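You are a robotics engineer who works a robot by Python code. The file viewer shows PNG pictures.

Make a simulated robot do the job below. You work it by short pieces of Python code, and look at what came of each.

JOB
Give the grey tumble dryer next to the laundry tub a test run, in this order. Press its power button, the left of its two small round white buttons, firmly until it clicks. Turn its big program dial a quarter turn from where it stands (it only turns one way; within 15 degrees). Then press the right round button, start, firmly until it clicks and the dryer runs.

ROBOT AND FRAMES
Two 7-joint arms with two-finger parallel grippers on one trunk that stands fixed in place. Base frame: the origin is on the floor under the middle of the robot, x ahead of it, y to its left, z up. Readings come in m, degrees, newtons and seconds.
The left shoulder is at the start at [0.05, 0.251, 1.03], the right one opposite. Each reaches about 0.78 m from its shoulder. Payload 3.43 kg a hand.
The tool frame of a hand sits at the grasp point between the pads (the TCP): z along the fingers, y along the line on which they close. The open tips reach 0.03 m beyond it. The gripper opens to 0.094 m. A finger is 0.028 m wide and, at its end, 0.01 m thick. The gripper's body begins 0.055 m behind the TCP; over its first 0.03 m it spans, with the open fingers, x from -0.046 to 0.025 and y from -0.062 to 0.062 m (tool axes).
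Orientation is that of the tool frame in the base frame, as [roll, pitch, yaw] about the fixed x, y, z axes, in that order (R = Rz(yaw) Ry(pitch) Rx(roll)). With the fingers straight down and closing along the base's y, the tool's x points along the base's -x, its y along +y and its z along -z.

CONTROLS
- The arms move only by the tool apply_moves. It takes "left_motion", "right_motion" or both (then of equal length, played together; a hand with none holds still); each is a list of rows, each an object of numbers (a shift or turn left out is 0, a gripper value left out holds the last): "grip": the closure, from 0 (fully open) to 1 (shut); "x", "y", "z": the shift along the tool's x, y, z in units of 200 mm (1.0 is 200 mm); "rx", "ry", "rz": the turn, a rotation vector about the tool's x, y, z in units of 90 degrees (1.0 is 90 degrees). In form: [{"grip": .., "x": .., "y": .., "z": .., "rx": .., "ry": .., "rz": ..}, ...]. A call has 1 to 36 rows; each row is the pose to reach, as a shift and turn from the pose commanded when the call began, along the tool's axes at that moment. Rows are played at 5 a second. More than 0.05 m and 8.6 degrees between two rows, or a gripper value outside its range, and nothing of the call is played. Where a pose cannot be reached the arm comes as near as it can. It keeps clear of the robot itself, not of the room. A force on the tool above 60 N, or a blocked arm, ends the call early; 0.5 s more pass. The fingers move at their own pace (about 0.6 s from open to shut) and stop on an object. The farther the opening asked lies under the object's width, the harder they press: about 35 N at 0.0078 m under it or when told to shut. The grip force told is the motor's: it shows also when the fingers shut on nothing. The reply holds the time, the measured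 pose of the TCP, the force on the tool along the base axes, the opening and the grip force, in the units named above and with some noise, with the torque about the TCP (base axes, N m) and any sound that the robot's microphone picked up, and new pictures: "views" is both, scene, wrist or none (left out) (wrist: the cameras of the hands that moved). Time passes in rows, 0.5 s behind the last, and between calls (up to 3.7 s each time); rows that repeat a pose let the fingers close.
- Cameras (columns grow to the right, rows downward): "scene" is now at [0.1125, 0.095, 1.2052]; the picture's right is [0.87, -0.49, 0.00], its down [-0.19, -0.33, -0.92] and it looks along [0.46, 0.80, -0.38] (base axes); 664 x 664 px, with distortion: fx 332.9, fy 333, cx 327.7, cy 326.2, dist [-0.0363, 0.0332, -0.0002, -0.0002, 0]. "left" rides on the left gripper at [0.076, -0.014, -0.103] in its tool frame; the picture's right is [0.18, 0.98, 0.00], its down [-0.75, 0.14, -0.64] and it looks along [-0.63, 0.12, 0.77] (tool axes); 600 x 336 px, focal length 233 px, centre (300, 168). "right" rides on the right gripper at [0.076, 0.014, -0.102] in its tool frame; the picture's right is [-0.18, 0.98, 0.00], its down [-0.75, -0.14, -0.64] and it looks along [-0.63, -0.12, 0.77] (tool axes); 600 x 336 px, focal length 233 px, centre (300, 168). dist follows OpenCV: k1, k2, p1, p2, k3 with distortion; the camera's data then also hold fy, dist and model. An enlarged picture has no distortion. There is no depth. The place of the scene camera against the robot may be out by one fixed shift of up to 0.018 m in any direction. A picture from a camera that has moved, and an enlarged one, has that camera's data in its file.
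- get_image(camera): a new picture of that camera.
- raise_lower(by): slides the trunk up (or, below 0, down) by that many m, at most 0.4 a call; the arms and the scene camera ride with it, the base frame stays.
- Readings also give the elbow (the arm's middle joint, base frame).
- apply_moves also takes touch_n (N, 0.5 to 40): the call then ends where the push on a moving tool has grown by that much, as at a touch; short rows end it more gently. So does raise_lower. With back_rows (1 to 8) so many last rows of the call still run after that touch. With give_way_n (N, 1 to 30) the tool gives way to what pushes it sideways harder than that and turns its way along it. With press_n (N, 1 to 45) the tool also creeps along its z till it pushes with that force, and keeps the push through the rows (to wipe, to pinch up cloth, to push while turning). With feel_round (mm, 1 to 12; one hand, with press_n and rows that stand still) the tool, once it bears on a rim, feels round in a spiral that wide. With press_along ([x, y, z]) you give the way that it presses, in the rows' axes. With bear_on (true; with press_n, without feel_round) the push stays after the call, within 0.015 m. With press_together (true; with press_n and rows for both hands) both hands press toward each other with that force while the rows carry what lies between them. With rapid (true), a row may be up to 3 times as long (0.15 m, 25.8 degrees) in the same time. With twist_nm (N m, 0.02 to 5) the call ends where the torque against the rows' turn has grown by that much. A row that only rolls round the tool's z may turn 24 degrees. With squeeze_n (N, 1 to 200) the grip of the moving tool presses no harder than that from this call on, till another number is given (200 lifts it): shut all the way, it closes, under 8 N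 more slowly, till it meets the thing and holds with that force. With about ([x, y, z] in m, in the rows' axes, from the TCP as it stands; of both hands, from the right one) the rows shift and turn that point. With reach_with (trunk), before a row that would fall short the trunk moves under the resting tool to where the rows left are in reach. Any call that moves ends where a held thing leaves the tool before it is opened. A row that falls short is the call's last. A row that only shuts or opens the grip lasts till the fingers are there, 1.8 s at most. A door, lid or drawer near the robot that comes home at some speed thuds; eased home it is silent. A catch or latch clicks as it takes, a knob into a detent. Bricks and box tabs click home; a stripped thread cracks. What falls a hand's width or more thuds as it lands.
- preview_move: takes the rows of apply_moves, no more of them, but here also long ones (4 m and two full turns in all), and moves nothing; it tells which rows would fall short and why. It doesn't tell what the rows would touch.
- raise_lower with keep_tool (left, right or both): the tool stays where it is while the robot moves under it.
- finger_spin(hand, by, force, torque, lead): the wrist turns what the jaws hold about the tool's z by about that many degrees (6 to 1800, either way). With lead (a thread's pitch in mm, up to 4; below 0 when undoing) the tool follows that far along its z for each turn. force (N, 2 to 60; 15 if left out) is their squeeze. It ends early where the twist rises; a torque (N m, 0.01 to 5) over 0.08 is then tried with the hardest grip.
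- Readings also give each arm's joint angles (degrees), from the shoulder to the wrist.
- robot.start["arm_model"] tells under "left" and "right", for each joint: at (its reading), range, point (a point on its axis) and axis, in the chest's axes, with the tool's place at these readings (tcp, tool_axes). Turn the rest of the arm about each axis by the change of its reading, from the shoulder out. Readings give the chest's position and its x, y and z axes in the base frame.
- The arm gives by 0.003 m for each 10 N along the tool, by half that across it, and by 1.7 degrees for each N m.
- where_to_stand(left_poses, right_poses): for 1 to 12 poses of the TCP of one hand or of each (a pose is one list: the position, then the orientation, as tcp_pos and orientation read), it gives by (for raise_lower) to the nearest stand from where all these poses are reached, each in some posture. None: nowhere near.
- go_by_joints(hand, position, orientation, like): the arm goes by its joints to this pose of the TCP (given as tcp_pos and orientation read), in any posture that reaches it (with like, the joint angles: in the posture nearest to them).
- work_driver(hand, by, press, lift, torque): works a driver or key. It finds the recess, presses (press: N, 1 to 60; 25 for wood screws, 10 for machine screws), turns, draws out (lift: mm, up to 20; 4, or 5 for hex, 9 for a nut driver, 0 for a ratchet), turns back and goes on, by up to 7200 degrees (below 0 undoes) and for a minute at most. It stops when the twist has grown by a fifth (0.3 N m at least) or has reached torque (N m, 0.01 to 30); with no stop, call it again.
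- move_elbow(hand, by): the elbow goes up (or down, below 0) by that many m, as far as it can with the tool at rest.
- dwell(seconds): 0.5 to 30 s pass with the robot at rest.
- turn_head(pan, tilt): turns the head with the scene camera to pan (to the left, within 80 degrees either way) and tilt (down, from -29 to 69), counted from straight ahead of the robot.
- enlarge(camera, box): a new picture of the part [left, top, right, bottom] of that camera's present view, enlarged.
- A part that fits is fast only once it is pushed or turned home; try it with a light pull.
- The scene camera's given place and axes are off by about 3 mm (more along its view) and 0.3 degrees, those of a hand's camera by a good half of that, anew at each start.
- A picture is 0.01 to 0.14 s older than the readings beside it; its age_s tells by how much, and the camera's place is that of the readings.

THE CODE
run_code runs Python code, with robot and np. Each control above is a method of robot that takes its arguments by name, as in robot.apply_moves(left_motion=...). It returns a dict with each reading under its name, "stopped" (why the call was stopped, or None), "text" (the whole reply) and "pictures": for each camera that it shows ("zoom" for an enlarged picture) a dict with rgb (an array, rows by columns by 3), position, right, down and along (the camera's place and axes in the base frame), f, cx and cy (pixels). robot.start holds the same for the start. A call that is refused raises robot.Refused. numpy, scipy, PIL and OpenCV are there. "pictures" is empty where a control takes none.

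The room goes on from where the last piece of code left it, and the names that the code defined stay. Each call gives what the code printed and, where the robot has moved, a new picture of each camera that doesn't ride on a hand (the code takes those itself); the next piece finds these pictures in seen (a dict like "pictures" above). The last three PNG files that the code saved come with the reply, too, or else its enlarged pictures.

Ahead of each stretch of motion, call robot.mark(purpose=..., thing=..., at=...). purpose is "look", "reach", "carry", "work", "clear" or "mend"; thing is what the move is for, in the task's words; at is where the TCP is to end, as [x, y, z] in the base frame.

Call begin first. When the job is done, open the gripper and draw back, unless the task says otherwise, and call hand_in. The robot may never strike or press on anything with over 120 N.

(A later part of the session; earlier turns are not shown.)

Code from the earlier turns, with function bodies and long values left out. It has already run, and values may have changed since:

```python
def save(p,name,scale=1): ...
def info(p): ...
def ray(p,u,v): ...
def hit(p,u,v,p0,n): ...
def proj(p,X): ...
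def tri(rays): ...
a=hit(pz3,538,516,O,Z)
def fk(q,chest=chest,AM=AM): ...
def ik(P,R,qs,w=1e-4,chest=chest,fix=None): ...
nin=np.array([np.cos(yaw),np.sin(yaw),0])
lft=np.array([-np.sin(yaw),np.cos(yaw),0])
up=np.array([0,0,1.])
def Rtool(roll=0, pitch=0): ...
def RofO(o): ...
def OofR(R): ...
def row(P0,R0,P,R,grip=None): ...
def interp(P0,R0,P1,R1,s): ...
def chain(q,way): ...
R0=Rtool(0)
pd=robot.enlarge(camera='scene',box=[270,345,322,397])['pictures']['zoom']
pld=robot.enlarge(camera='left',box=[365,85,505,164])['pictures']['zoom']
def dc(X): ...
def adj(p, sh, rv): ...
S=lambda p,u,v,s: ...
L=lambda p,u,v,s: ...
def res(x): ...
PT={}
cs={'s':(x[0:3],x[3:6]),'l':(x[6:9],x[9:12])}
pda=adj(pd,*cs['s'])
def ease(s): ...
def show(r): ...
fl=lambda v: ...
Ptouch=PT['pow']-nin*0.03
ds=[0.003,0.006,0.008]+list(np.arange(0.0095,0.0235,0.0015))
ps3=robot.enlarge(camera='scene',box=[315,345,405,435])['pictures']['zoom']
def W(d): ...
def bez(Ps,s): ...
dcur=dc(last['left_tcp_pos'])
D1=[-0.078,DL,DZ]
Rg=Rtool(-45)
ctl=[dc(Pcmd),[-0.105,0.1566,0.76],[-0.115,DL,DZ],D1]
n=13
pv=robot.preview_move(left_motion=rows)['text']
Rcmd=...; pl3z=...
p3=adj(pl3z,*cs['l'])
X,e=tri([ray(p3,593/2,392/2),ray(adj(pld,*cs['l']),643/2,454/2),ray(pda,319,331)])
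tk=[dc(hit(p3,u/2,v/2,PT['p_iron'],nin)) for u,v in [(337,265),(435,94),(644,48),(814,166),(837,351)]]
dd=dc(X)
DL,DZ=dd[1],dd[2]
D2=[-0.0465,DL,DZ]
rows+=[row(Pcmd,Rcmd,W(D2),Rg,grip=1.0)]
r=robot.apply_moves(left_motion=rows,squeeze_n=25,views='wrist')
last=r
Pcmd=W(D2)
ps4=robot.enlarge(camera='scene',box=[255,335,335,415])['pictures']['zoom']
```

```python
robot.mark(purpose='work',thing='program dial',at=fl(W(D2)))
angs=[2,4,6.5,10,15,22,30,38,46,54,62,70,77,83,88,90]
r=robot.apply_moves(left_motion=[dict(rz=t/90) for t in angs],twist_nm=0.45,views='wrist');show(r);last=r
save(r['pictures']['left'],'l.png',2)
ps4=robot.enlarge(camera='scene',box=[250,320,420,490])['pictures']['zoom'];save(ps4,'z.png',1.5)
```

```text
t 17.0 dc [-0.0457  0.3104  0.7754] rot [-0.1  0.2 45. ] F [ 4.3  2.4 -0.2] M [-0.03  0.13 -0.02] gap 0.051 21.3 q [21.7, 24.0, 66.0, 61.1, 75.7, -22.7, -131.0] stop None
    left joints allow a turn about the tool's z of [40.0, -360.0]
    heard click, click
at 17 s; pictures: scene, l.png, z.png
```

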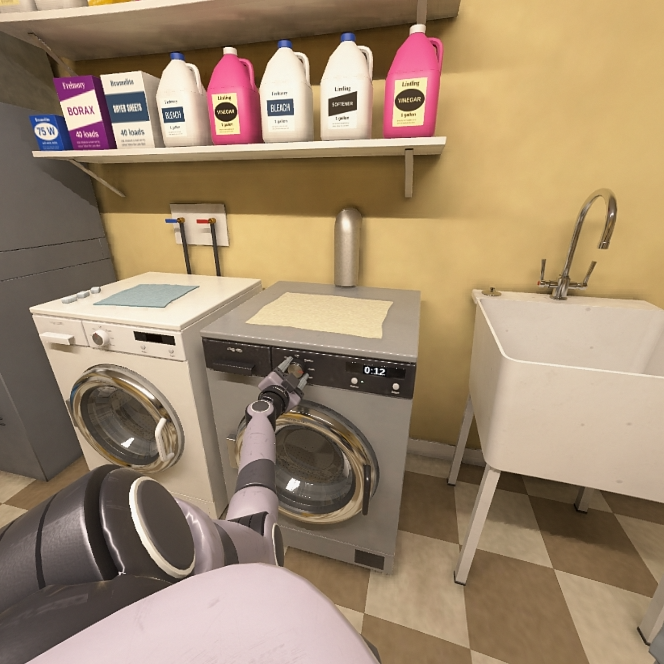

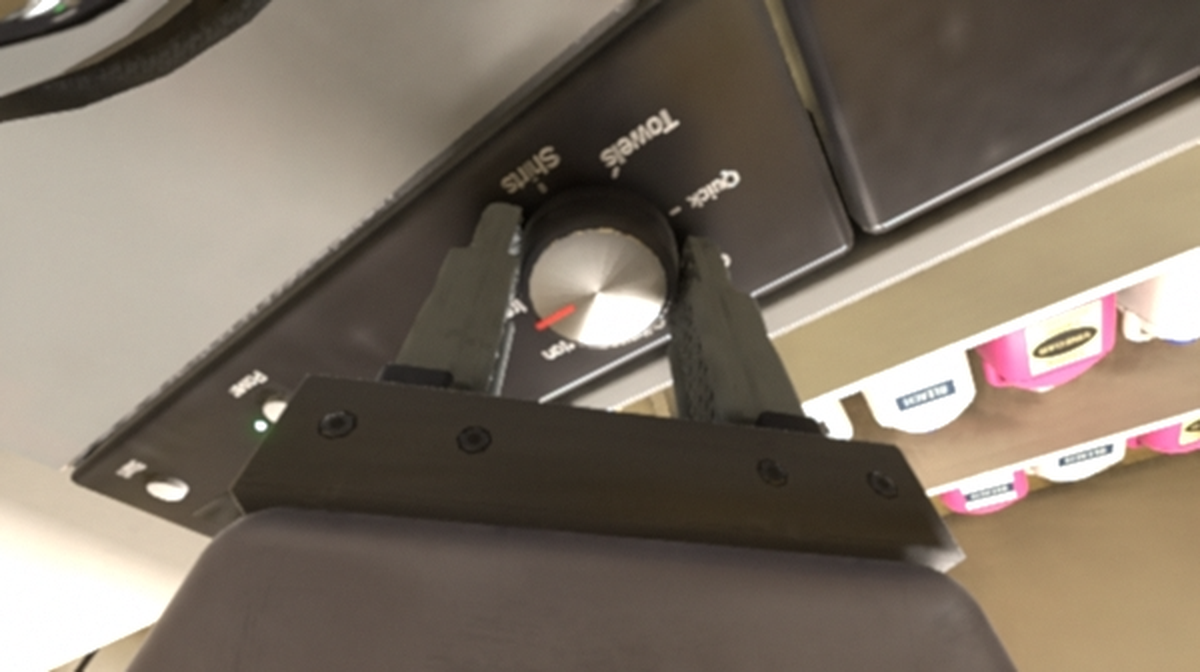

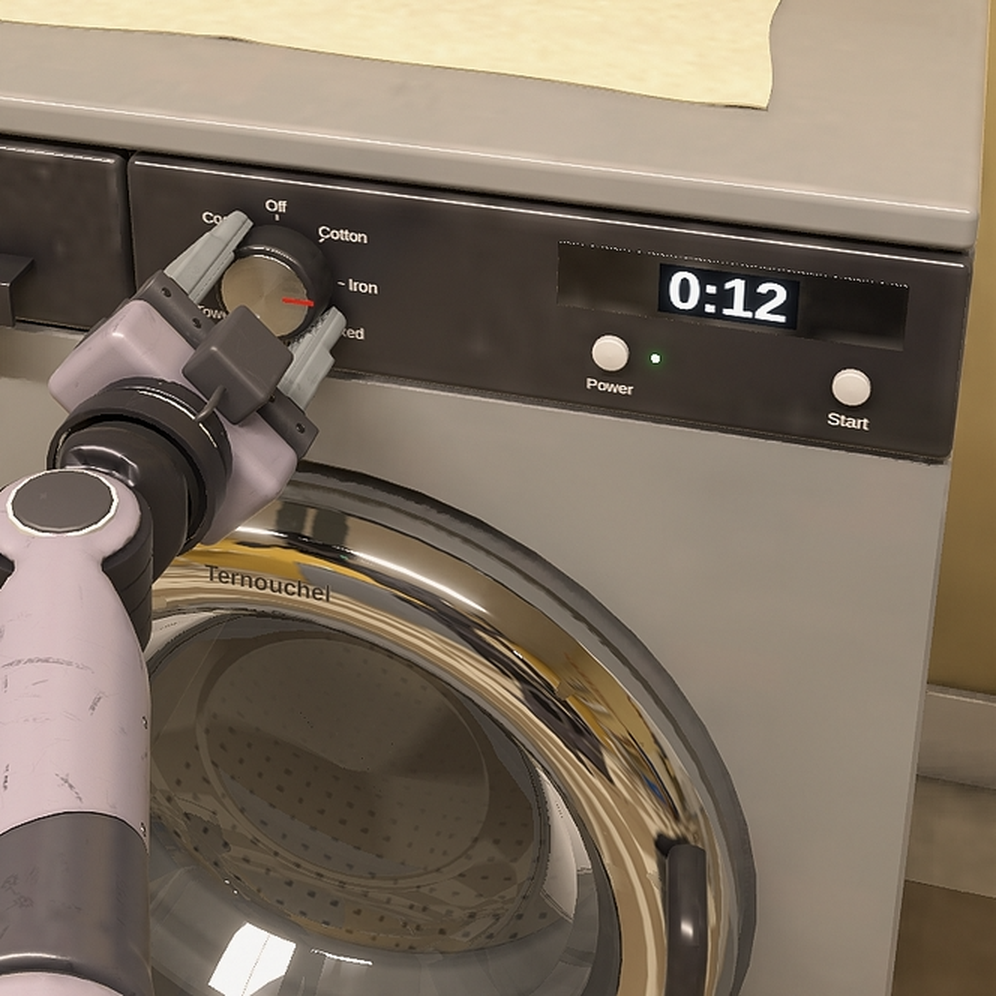

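```python
Rcmd=Rtool(45)
ds_=dc(PT['start'])
D3=[-0.075,DL,DZ]
robot.mark(purpose='clear',thing='program dial',at=fl(W(D3)))
rows=[dict(grip=0.25)]+[row(Pcmd,Rcmd,*interp(Pcmd,Rcmd,W(D3),Rcmd,s)) for s in (0.25,0.65,1)]
r=robot.apply_moves(left_motion=rows,squeeze_n=200);show(r);Pcmd=W(D3)
D4=[ds_[0]-0.04,ds_[1],ds_[2]]
ctl=[D3,[-0.105,DL-0.02,DZ],[-0.115,ds_[1],ds_[2]],D4]
n=14;rows=[]
for i in range(1,n+1):
    s=0.5*ease(i/n)+0.5*i/n;d=bez(ctl,s)
    k=ease(np.clip((i-1)/(n-4),0,1))
    g=0.25+0.75*np.clip((i-3)/5,0,1)
    rows.append(row(Pcmd,Rcmd,W(d),Rtool(45*(1-k)),grip=g))
pv=robot.preview_move(left_motion=rows)['text'];print(pv)
if 'every row' in pv and not r['stopped']:
    robot.mark(purpose='reach',thing='start button',at=fl(W(D4)))
    r=robot.apply_moves(left_motion=rows,views='wrist');show(r);last=r;Pcmd=W(D4);Rcmd=R0
    save(r['pictures']['left'],'l.png',2)
    ps4=robot.enlarge(camera='scene',box=[260,320,430,490])['pictures']['zoom'];save(ps4,'z.png',1.5)
print(D4)
```

```text
t 19.1 dc [-0.0757  0.3102  0.7757] rot [-0.1  0.2 45. ] F [ 0.1 -0.1  1. ] M [ 0.02 -0.02  0.01] gap 0.0701 0.1 q [17.3, 18.9, 67.0, 71.2, 69.4, -24.0, -122.1] stop None
    left joints allow a turn about the tool's z of [280.0, -360.0]
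every row is in reach
t 22.3 dc [-0.0553  0.053   0.7596] rot [-0.1 -0.  -0.1] F [-0.3  0.1 -0.1] M [0.   0.   0.01] gap 0.0 26.1 q [43.2, -3.8, 67.6, 62.0, 98.6, -11.3, -140.3] stop None
    left joints allow a turn about the tool's z of [30.0, -360.0]
[np.float64(-0.05581262090874786), np.float64(0.05247779181272296), np.float64(0.7603665800732345)]
at 22 s; pictures: scene, l.png, z.png
```

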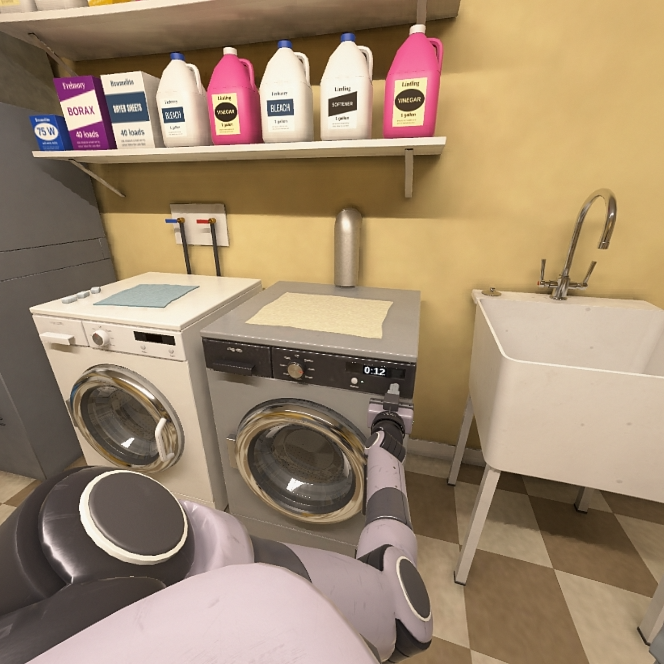

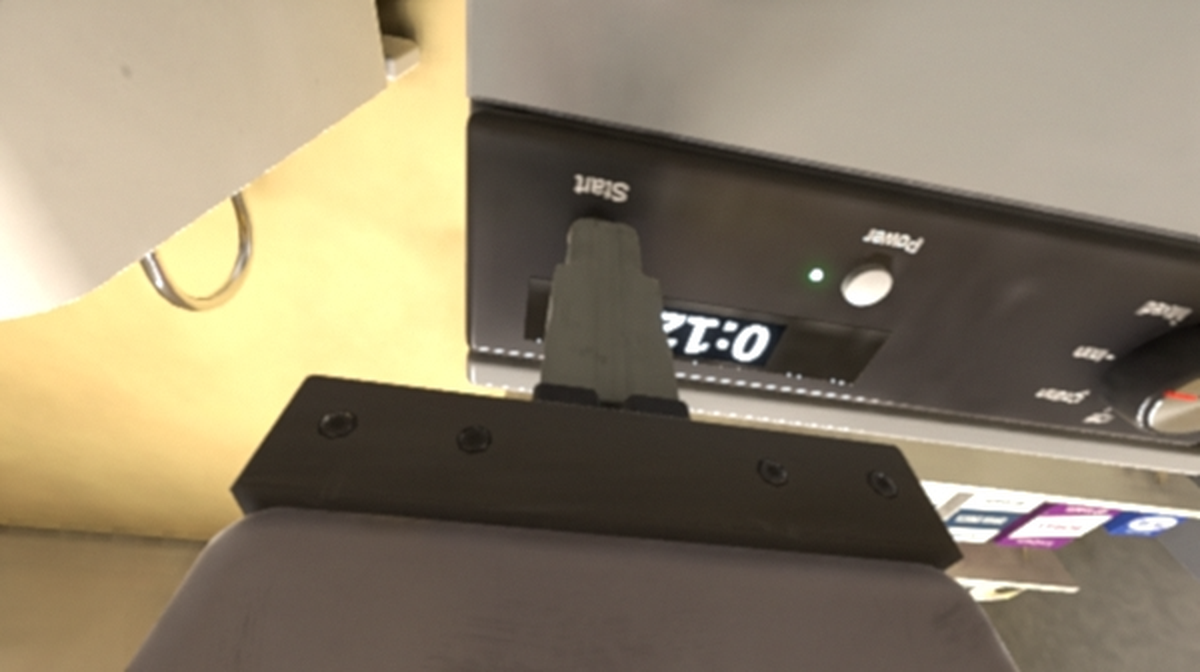

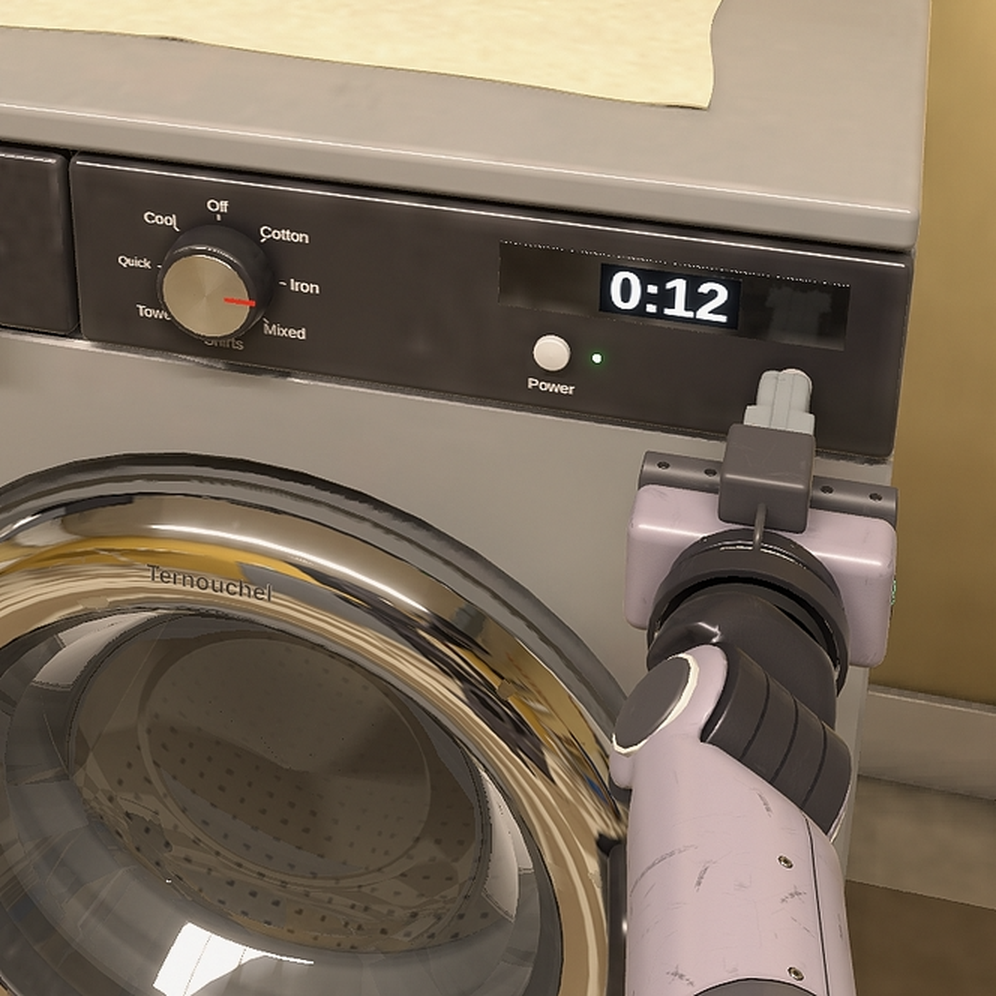

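```python
robot.mark(purpose='work',thing='start button',at=fl(Pcmd+nin*0.013))
r=robot.apply_moves(left_motion=[dict(z=float(d/0.2)) for d in ds],touch_n=14);show(r);last=r
ps5=robot.enlarge(camera='scene',box=[260,320,430,490])['pictures']['zoom'];save(ps5,'z.png',1.5)
```

```text
t 24.9 dc [-0.044   0.0523  0.7617] rot [-0.1 -0.  -0.2] F [-3.8 -0.3  1. ] M [ 0.    0.   -0.04] gap 0.0 26.6 q [46.6, -1.9, 71.8, 57.3, 100.8, -13.7, -146.8] stop stopped in row 11 (left hand): the force on the tool changed by as much as was asked; the commanded pose now lies on the row's line, as far along as the tool got
    left joints allow a turn about the tool's z of [20.0, -360.0]
    heard click
    stopped in row 11 (left hand) the force on the tool changed by as much as was asked; the commanded pose now lies on the row's line, as far along as the tool got
at 25 s; pictures: scene, z.png
```

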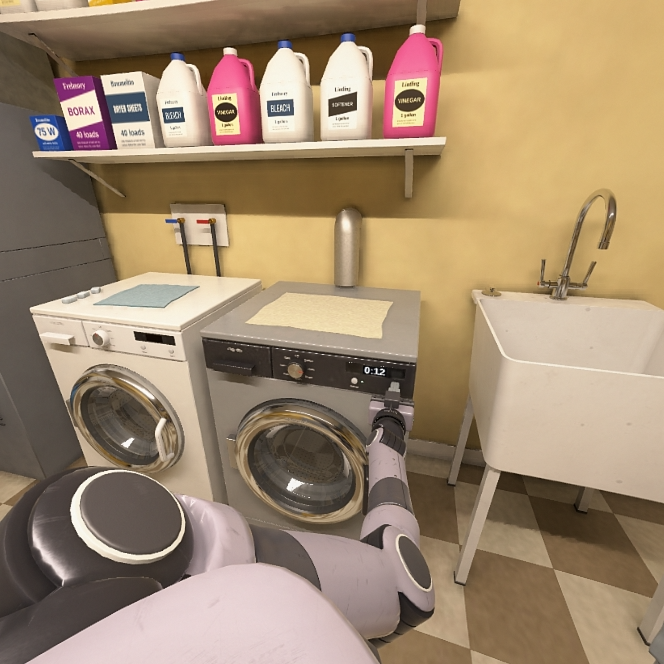

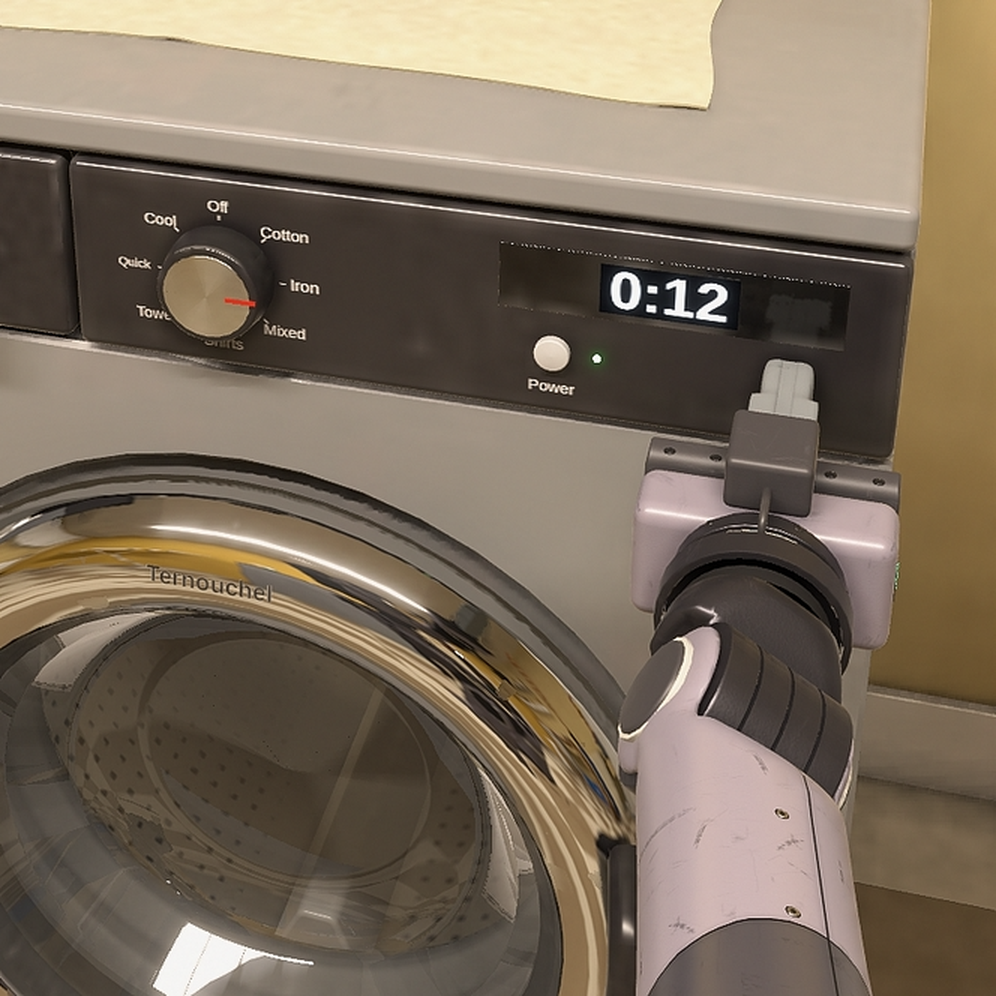

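```python
dcur=dc(last['left_tcp_pos']);Pcmd=W([dcur[0]+0.001,D4[1],D4[2]])
D5=[-0.17,0.11,0.755]
ctl=[dc(Pcmd),[-0.11,D4[1],D4[2]],D5];n=8
rows=[row(Pcmd,R0,W(bez(ctl,ease(i/n))),R0,grip=1-np.clip((i-2)/4,0,1)) for i in range(1,n+1)]
pv=robot.preview_move(left_motion=rows)['text'];print(pv)
if 'every row' in pv:
    robot.mark(purpose='clear',thing='start button',at=fl(W(D5)))
    r=robot.apply_moves(left_motion=rows);show(r);last=r
ps6=robot.enlarge(camera='scene',box=[225,335,425,535])['pictures']['zoom'];save(ps6,'z1.png',1.3)
r=robot.dwell(seconds=0.7);show(r)
ps7=robot.enlarge(camera='scene',box=[225,335,425,535])['pictures']['zoom'];save(ps7,'z2.png',1.3)
pd2=robot.enlarge(camera='scene',box=[270,345,322,397])['pictures']['zoom'];save(pd2,'d.png')
for p in (pd,pd2):
    im=p['rgb'].astype(int);m=(im[...,0]>180)&(im[...,1]<90)&(im[...,2]<80)
    pts=np.array([dc(hit(adj(p,*cs['s']),u,v,PT['dial'],nin))[1:] for v,u in zip(*np.nonzero(m))])
    c=pts.mean(0);d=np.linalg.svd(pts-c,full_matrices=False)[2][0];d*=np.sign(d@(c-dc(PT['dial'])[1:]))
    print('pointer, deg clockwise from up',np.degrees(np.arctan2(-d[0],d[1])))
```

```text
every row is in reach
t 30.5 dc [-0.1586  0.099   0.7559] rot [ 0.2  0.1 -0.2] F [ 0.1 -0.8 -0.3] M [-0.02 -0.01 -0.05] gap 0.0942 0.1 q [14.7, -9.4, 47.8, 92.2, 8.6, -5.9, -25.4] stop None
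    left hand out of reach, approached as far as the arm can row 7 (row 7: the arm would meet the robot's body; short by 0.009 m and 0.0 degrees)
    left joints allow a turn about the tool's z of [280.0, 0.0]
t 31.9 dc [-0.1584  0.0993  0.756 ] rot [ 0.   0.1 -0.4] F [-0.4  0.5  0. ] M [-0.04 -0.04  0.02] gap 0.0942 0.1 q [14.7, -9.4, 47.8, 92.2, 8.6, -5.8, -25.5] stop None
    left_mean force [0.05, 0.27, 0.02]
    right_mean force [-0.32, 0.17, -0.03]
pointer, deg clockwise from up -0.4599575846879046
pointer, deg clockwise from up 89.68734783847593
at 33 s; pictures: scene, z1.png, z2.png, d.png
```

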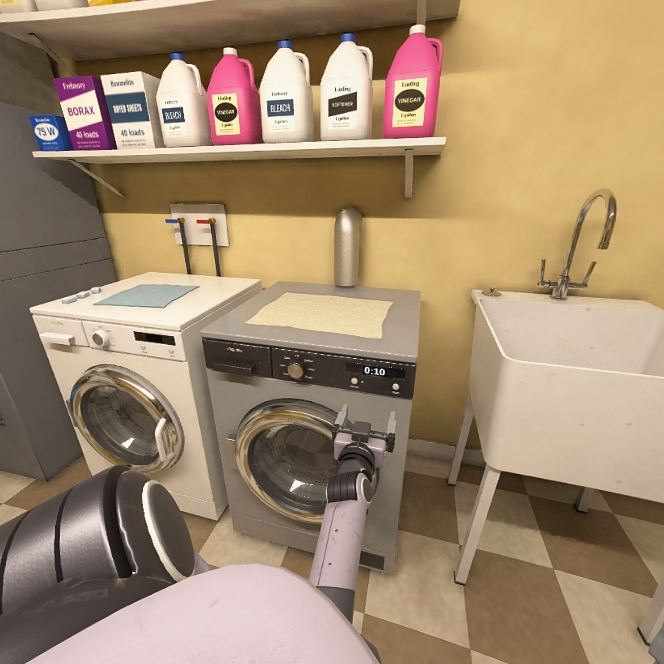

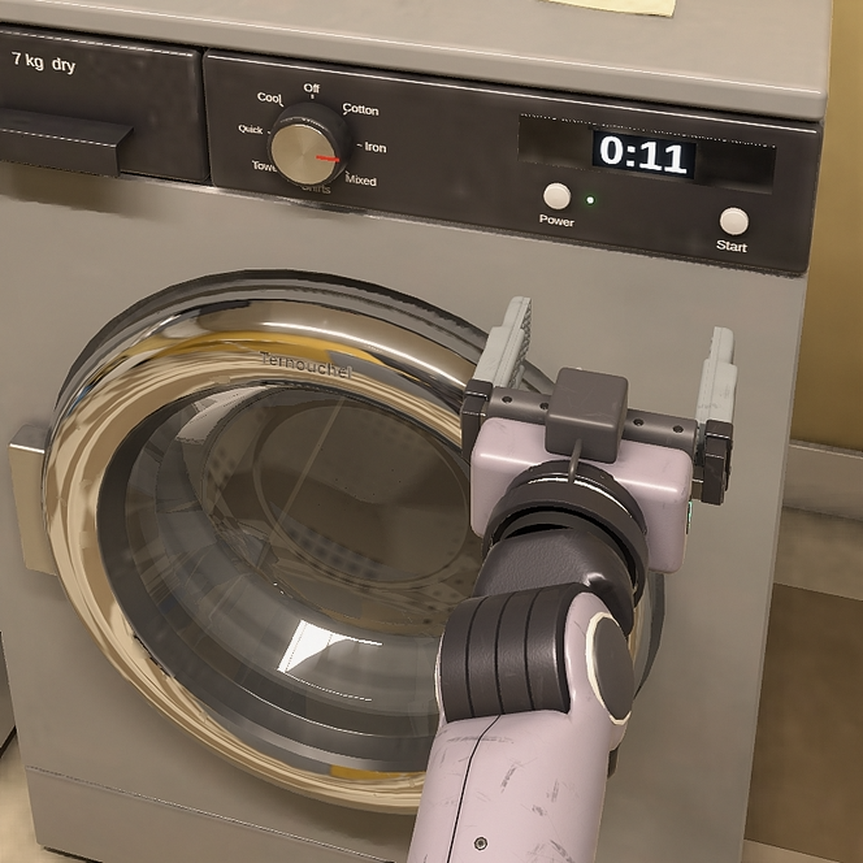

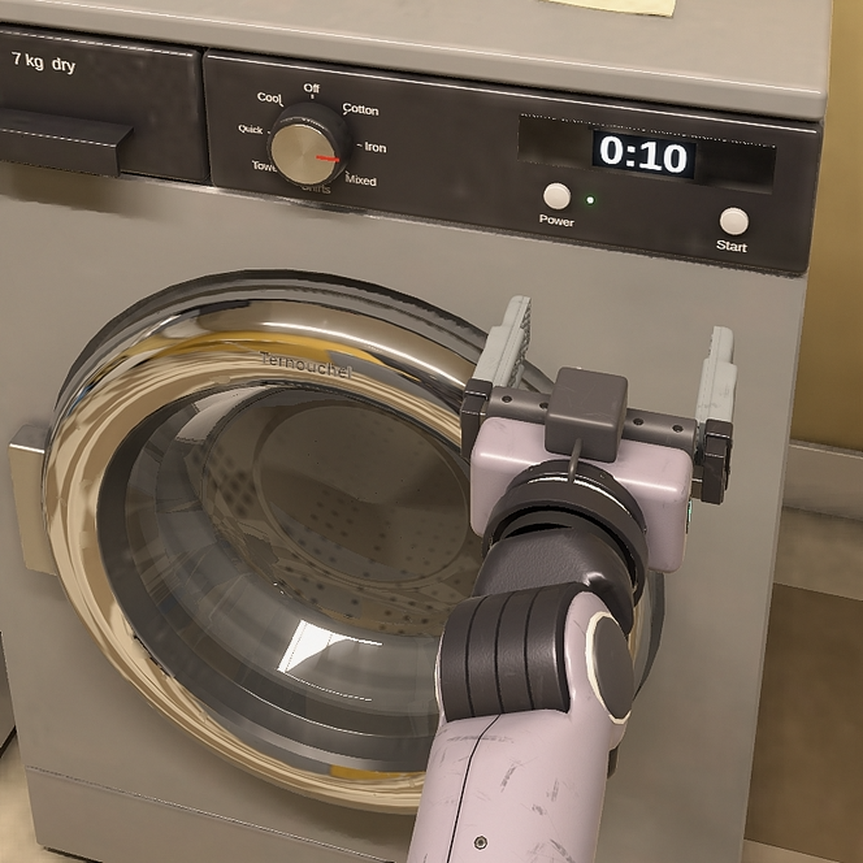

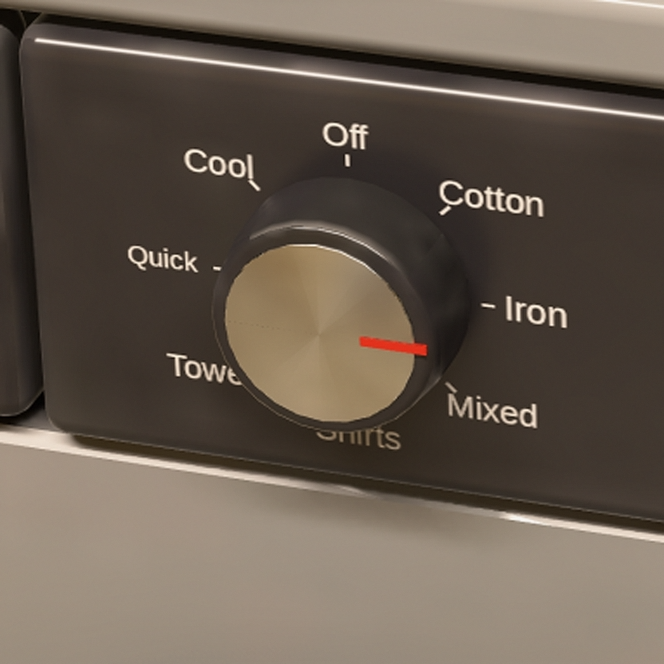

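Request:
hand_in()

```text
Handed in.
```

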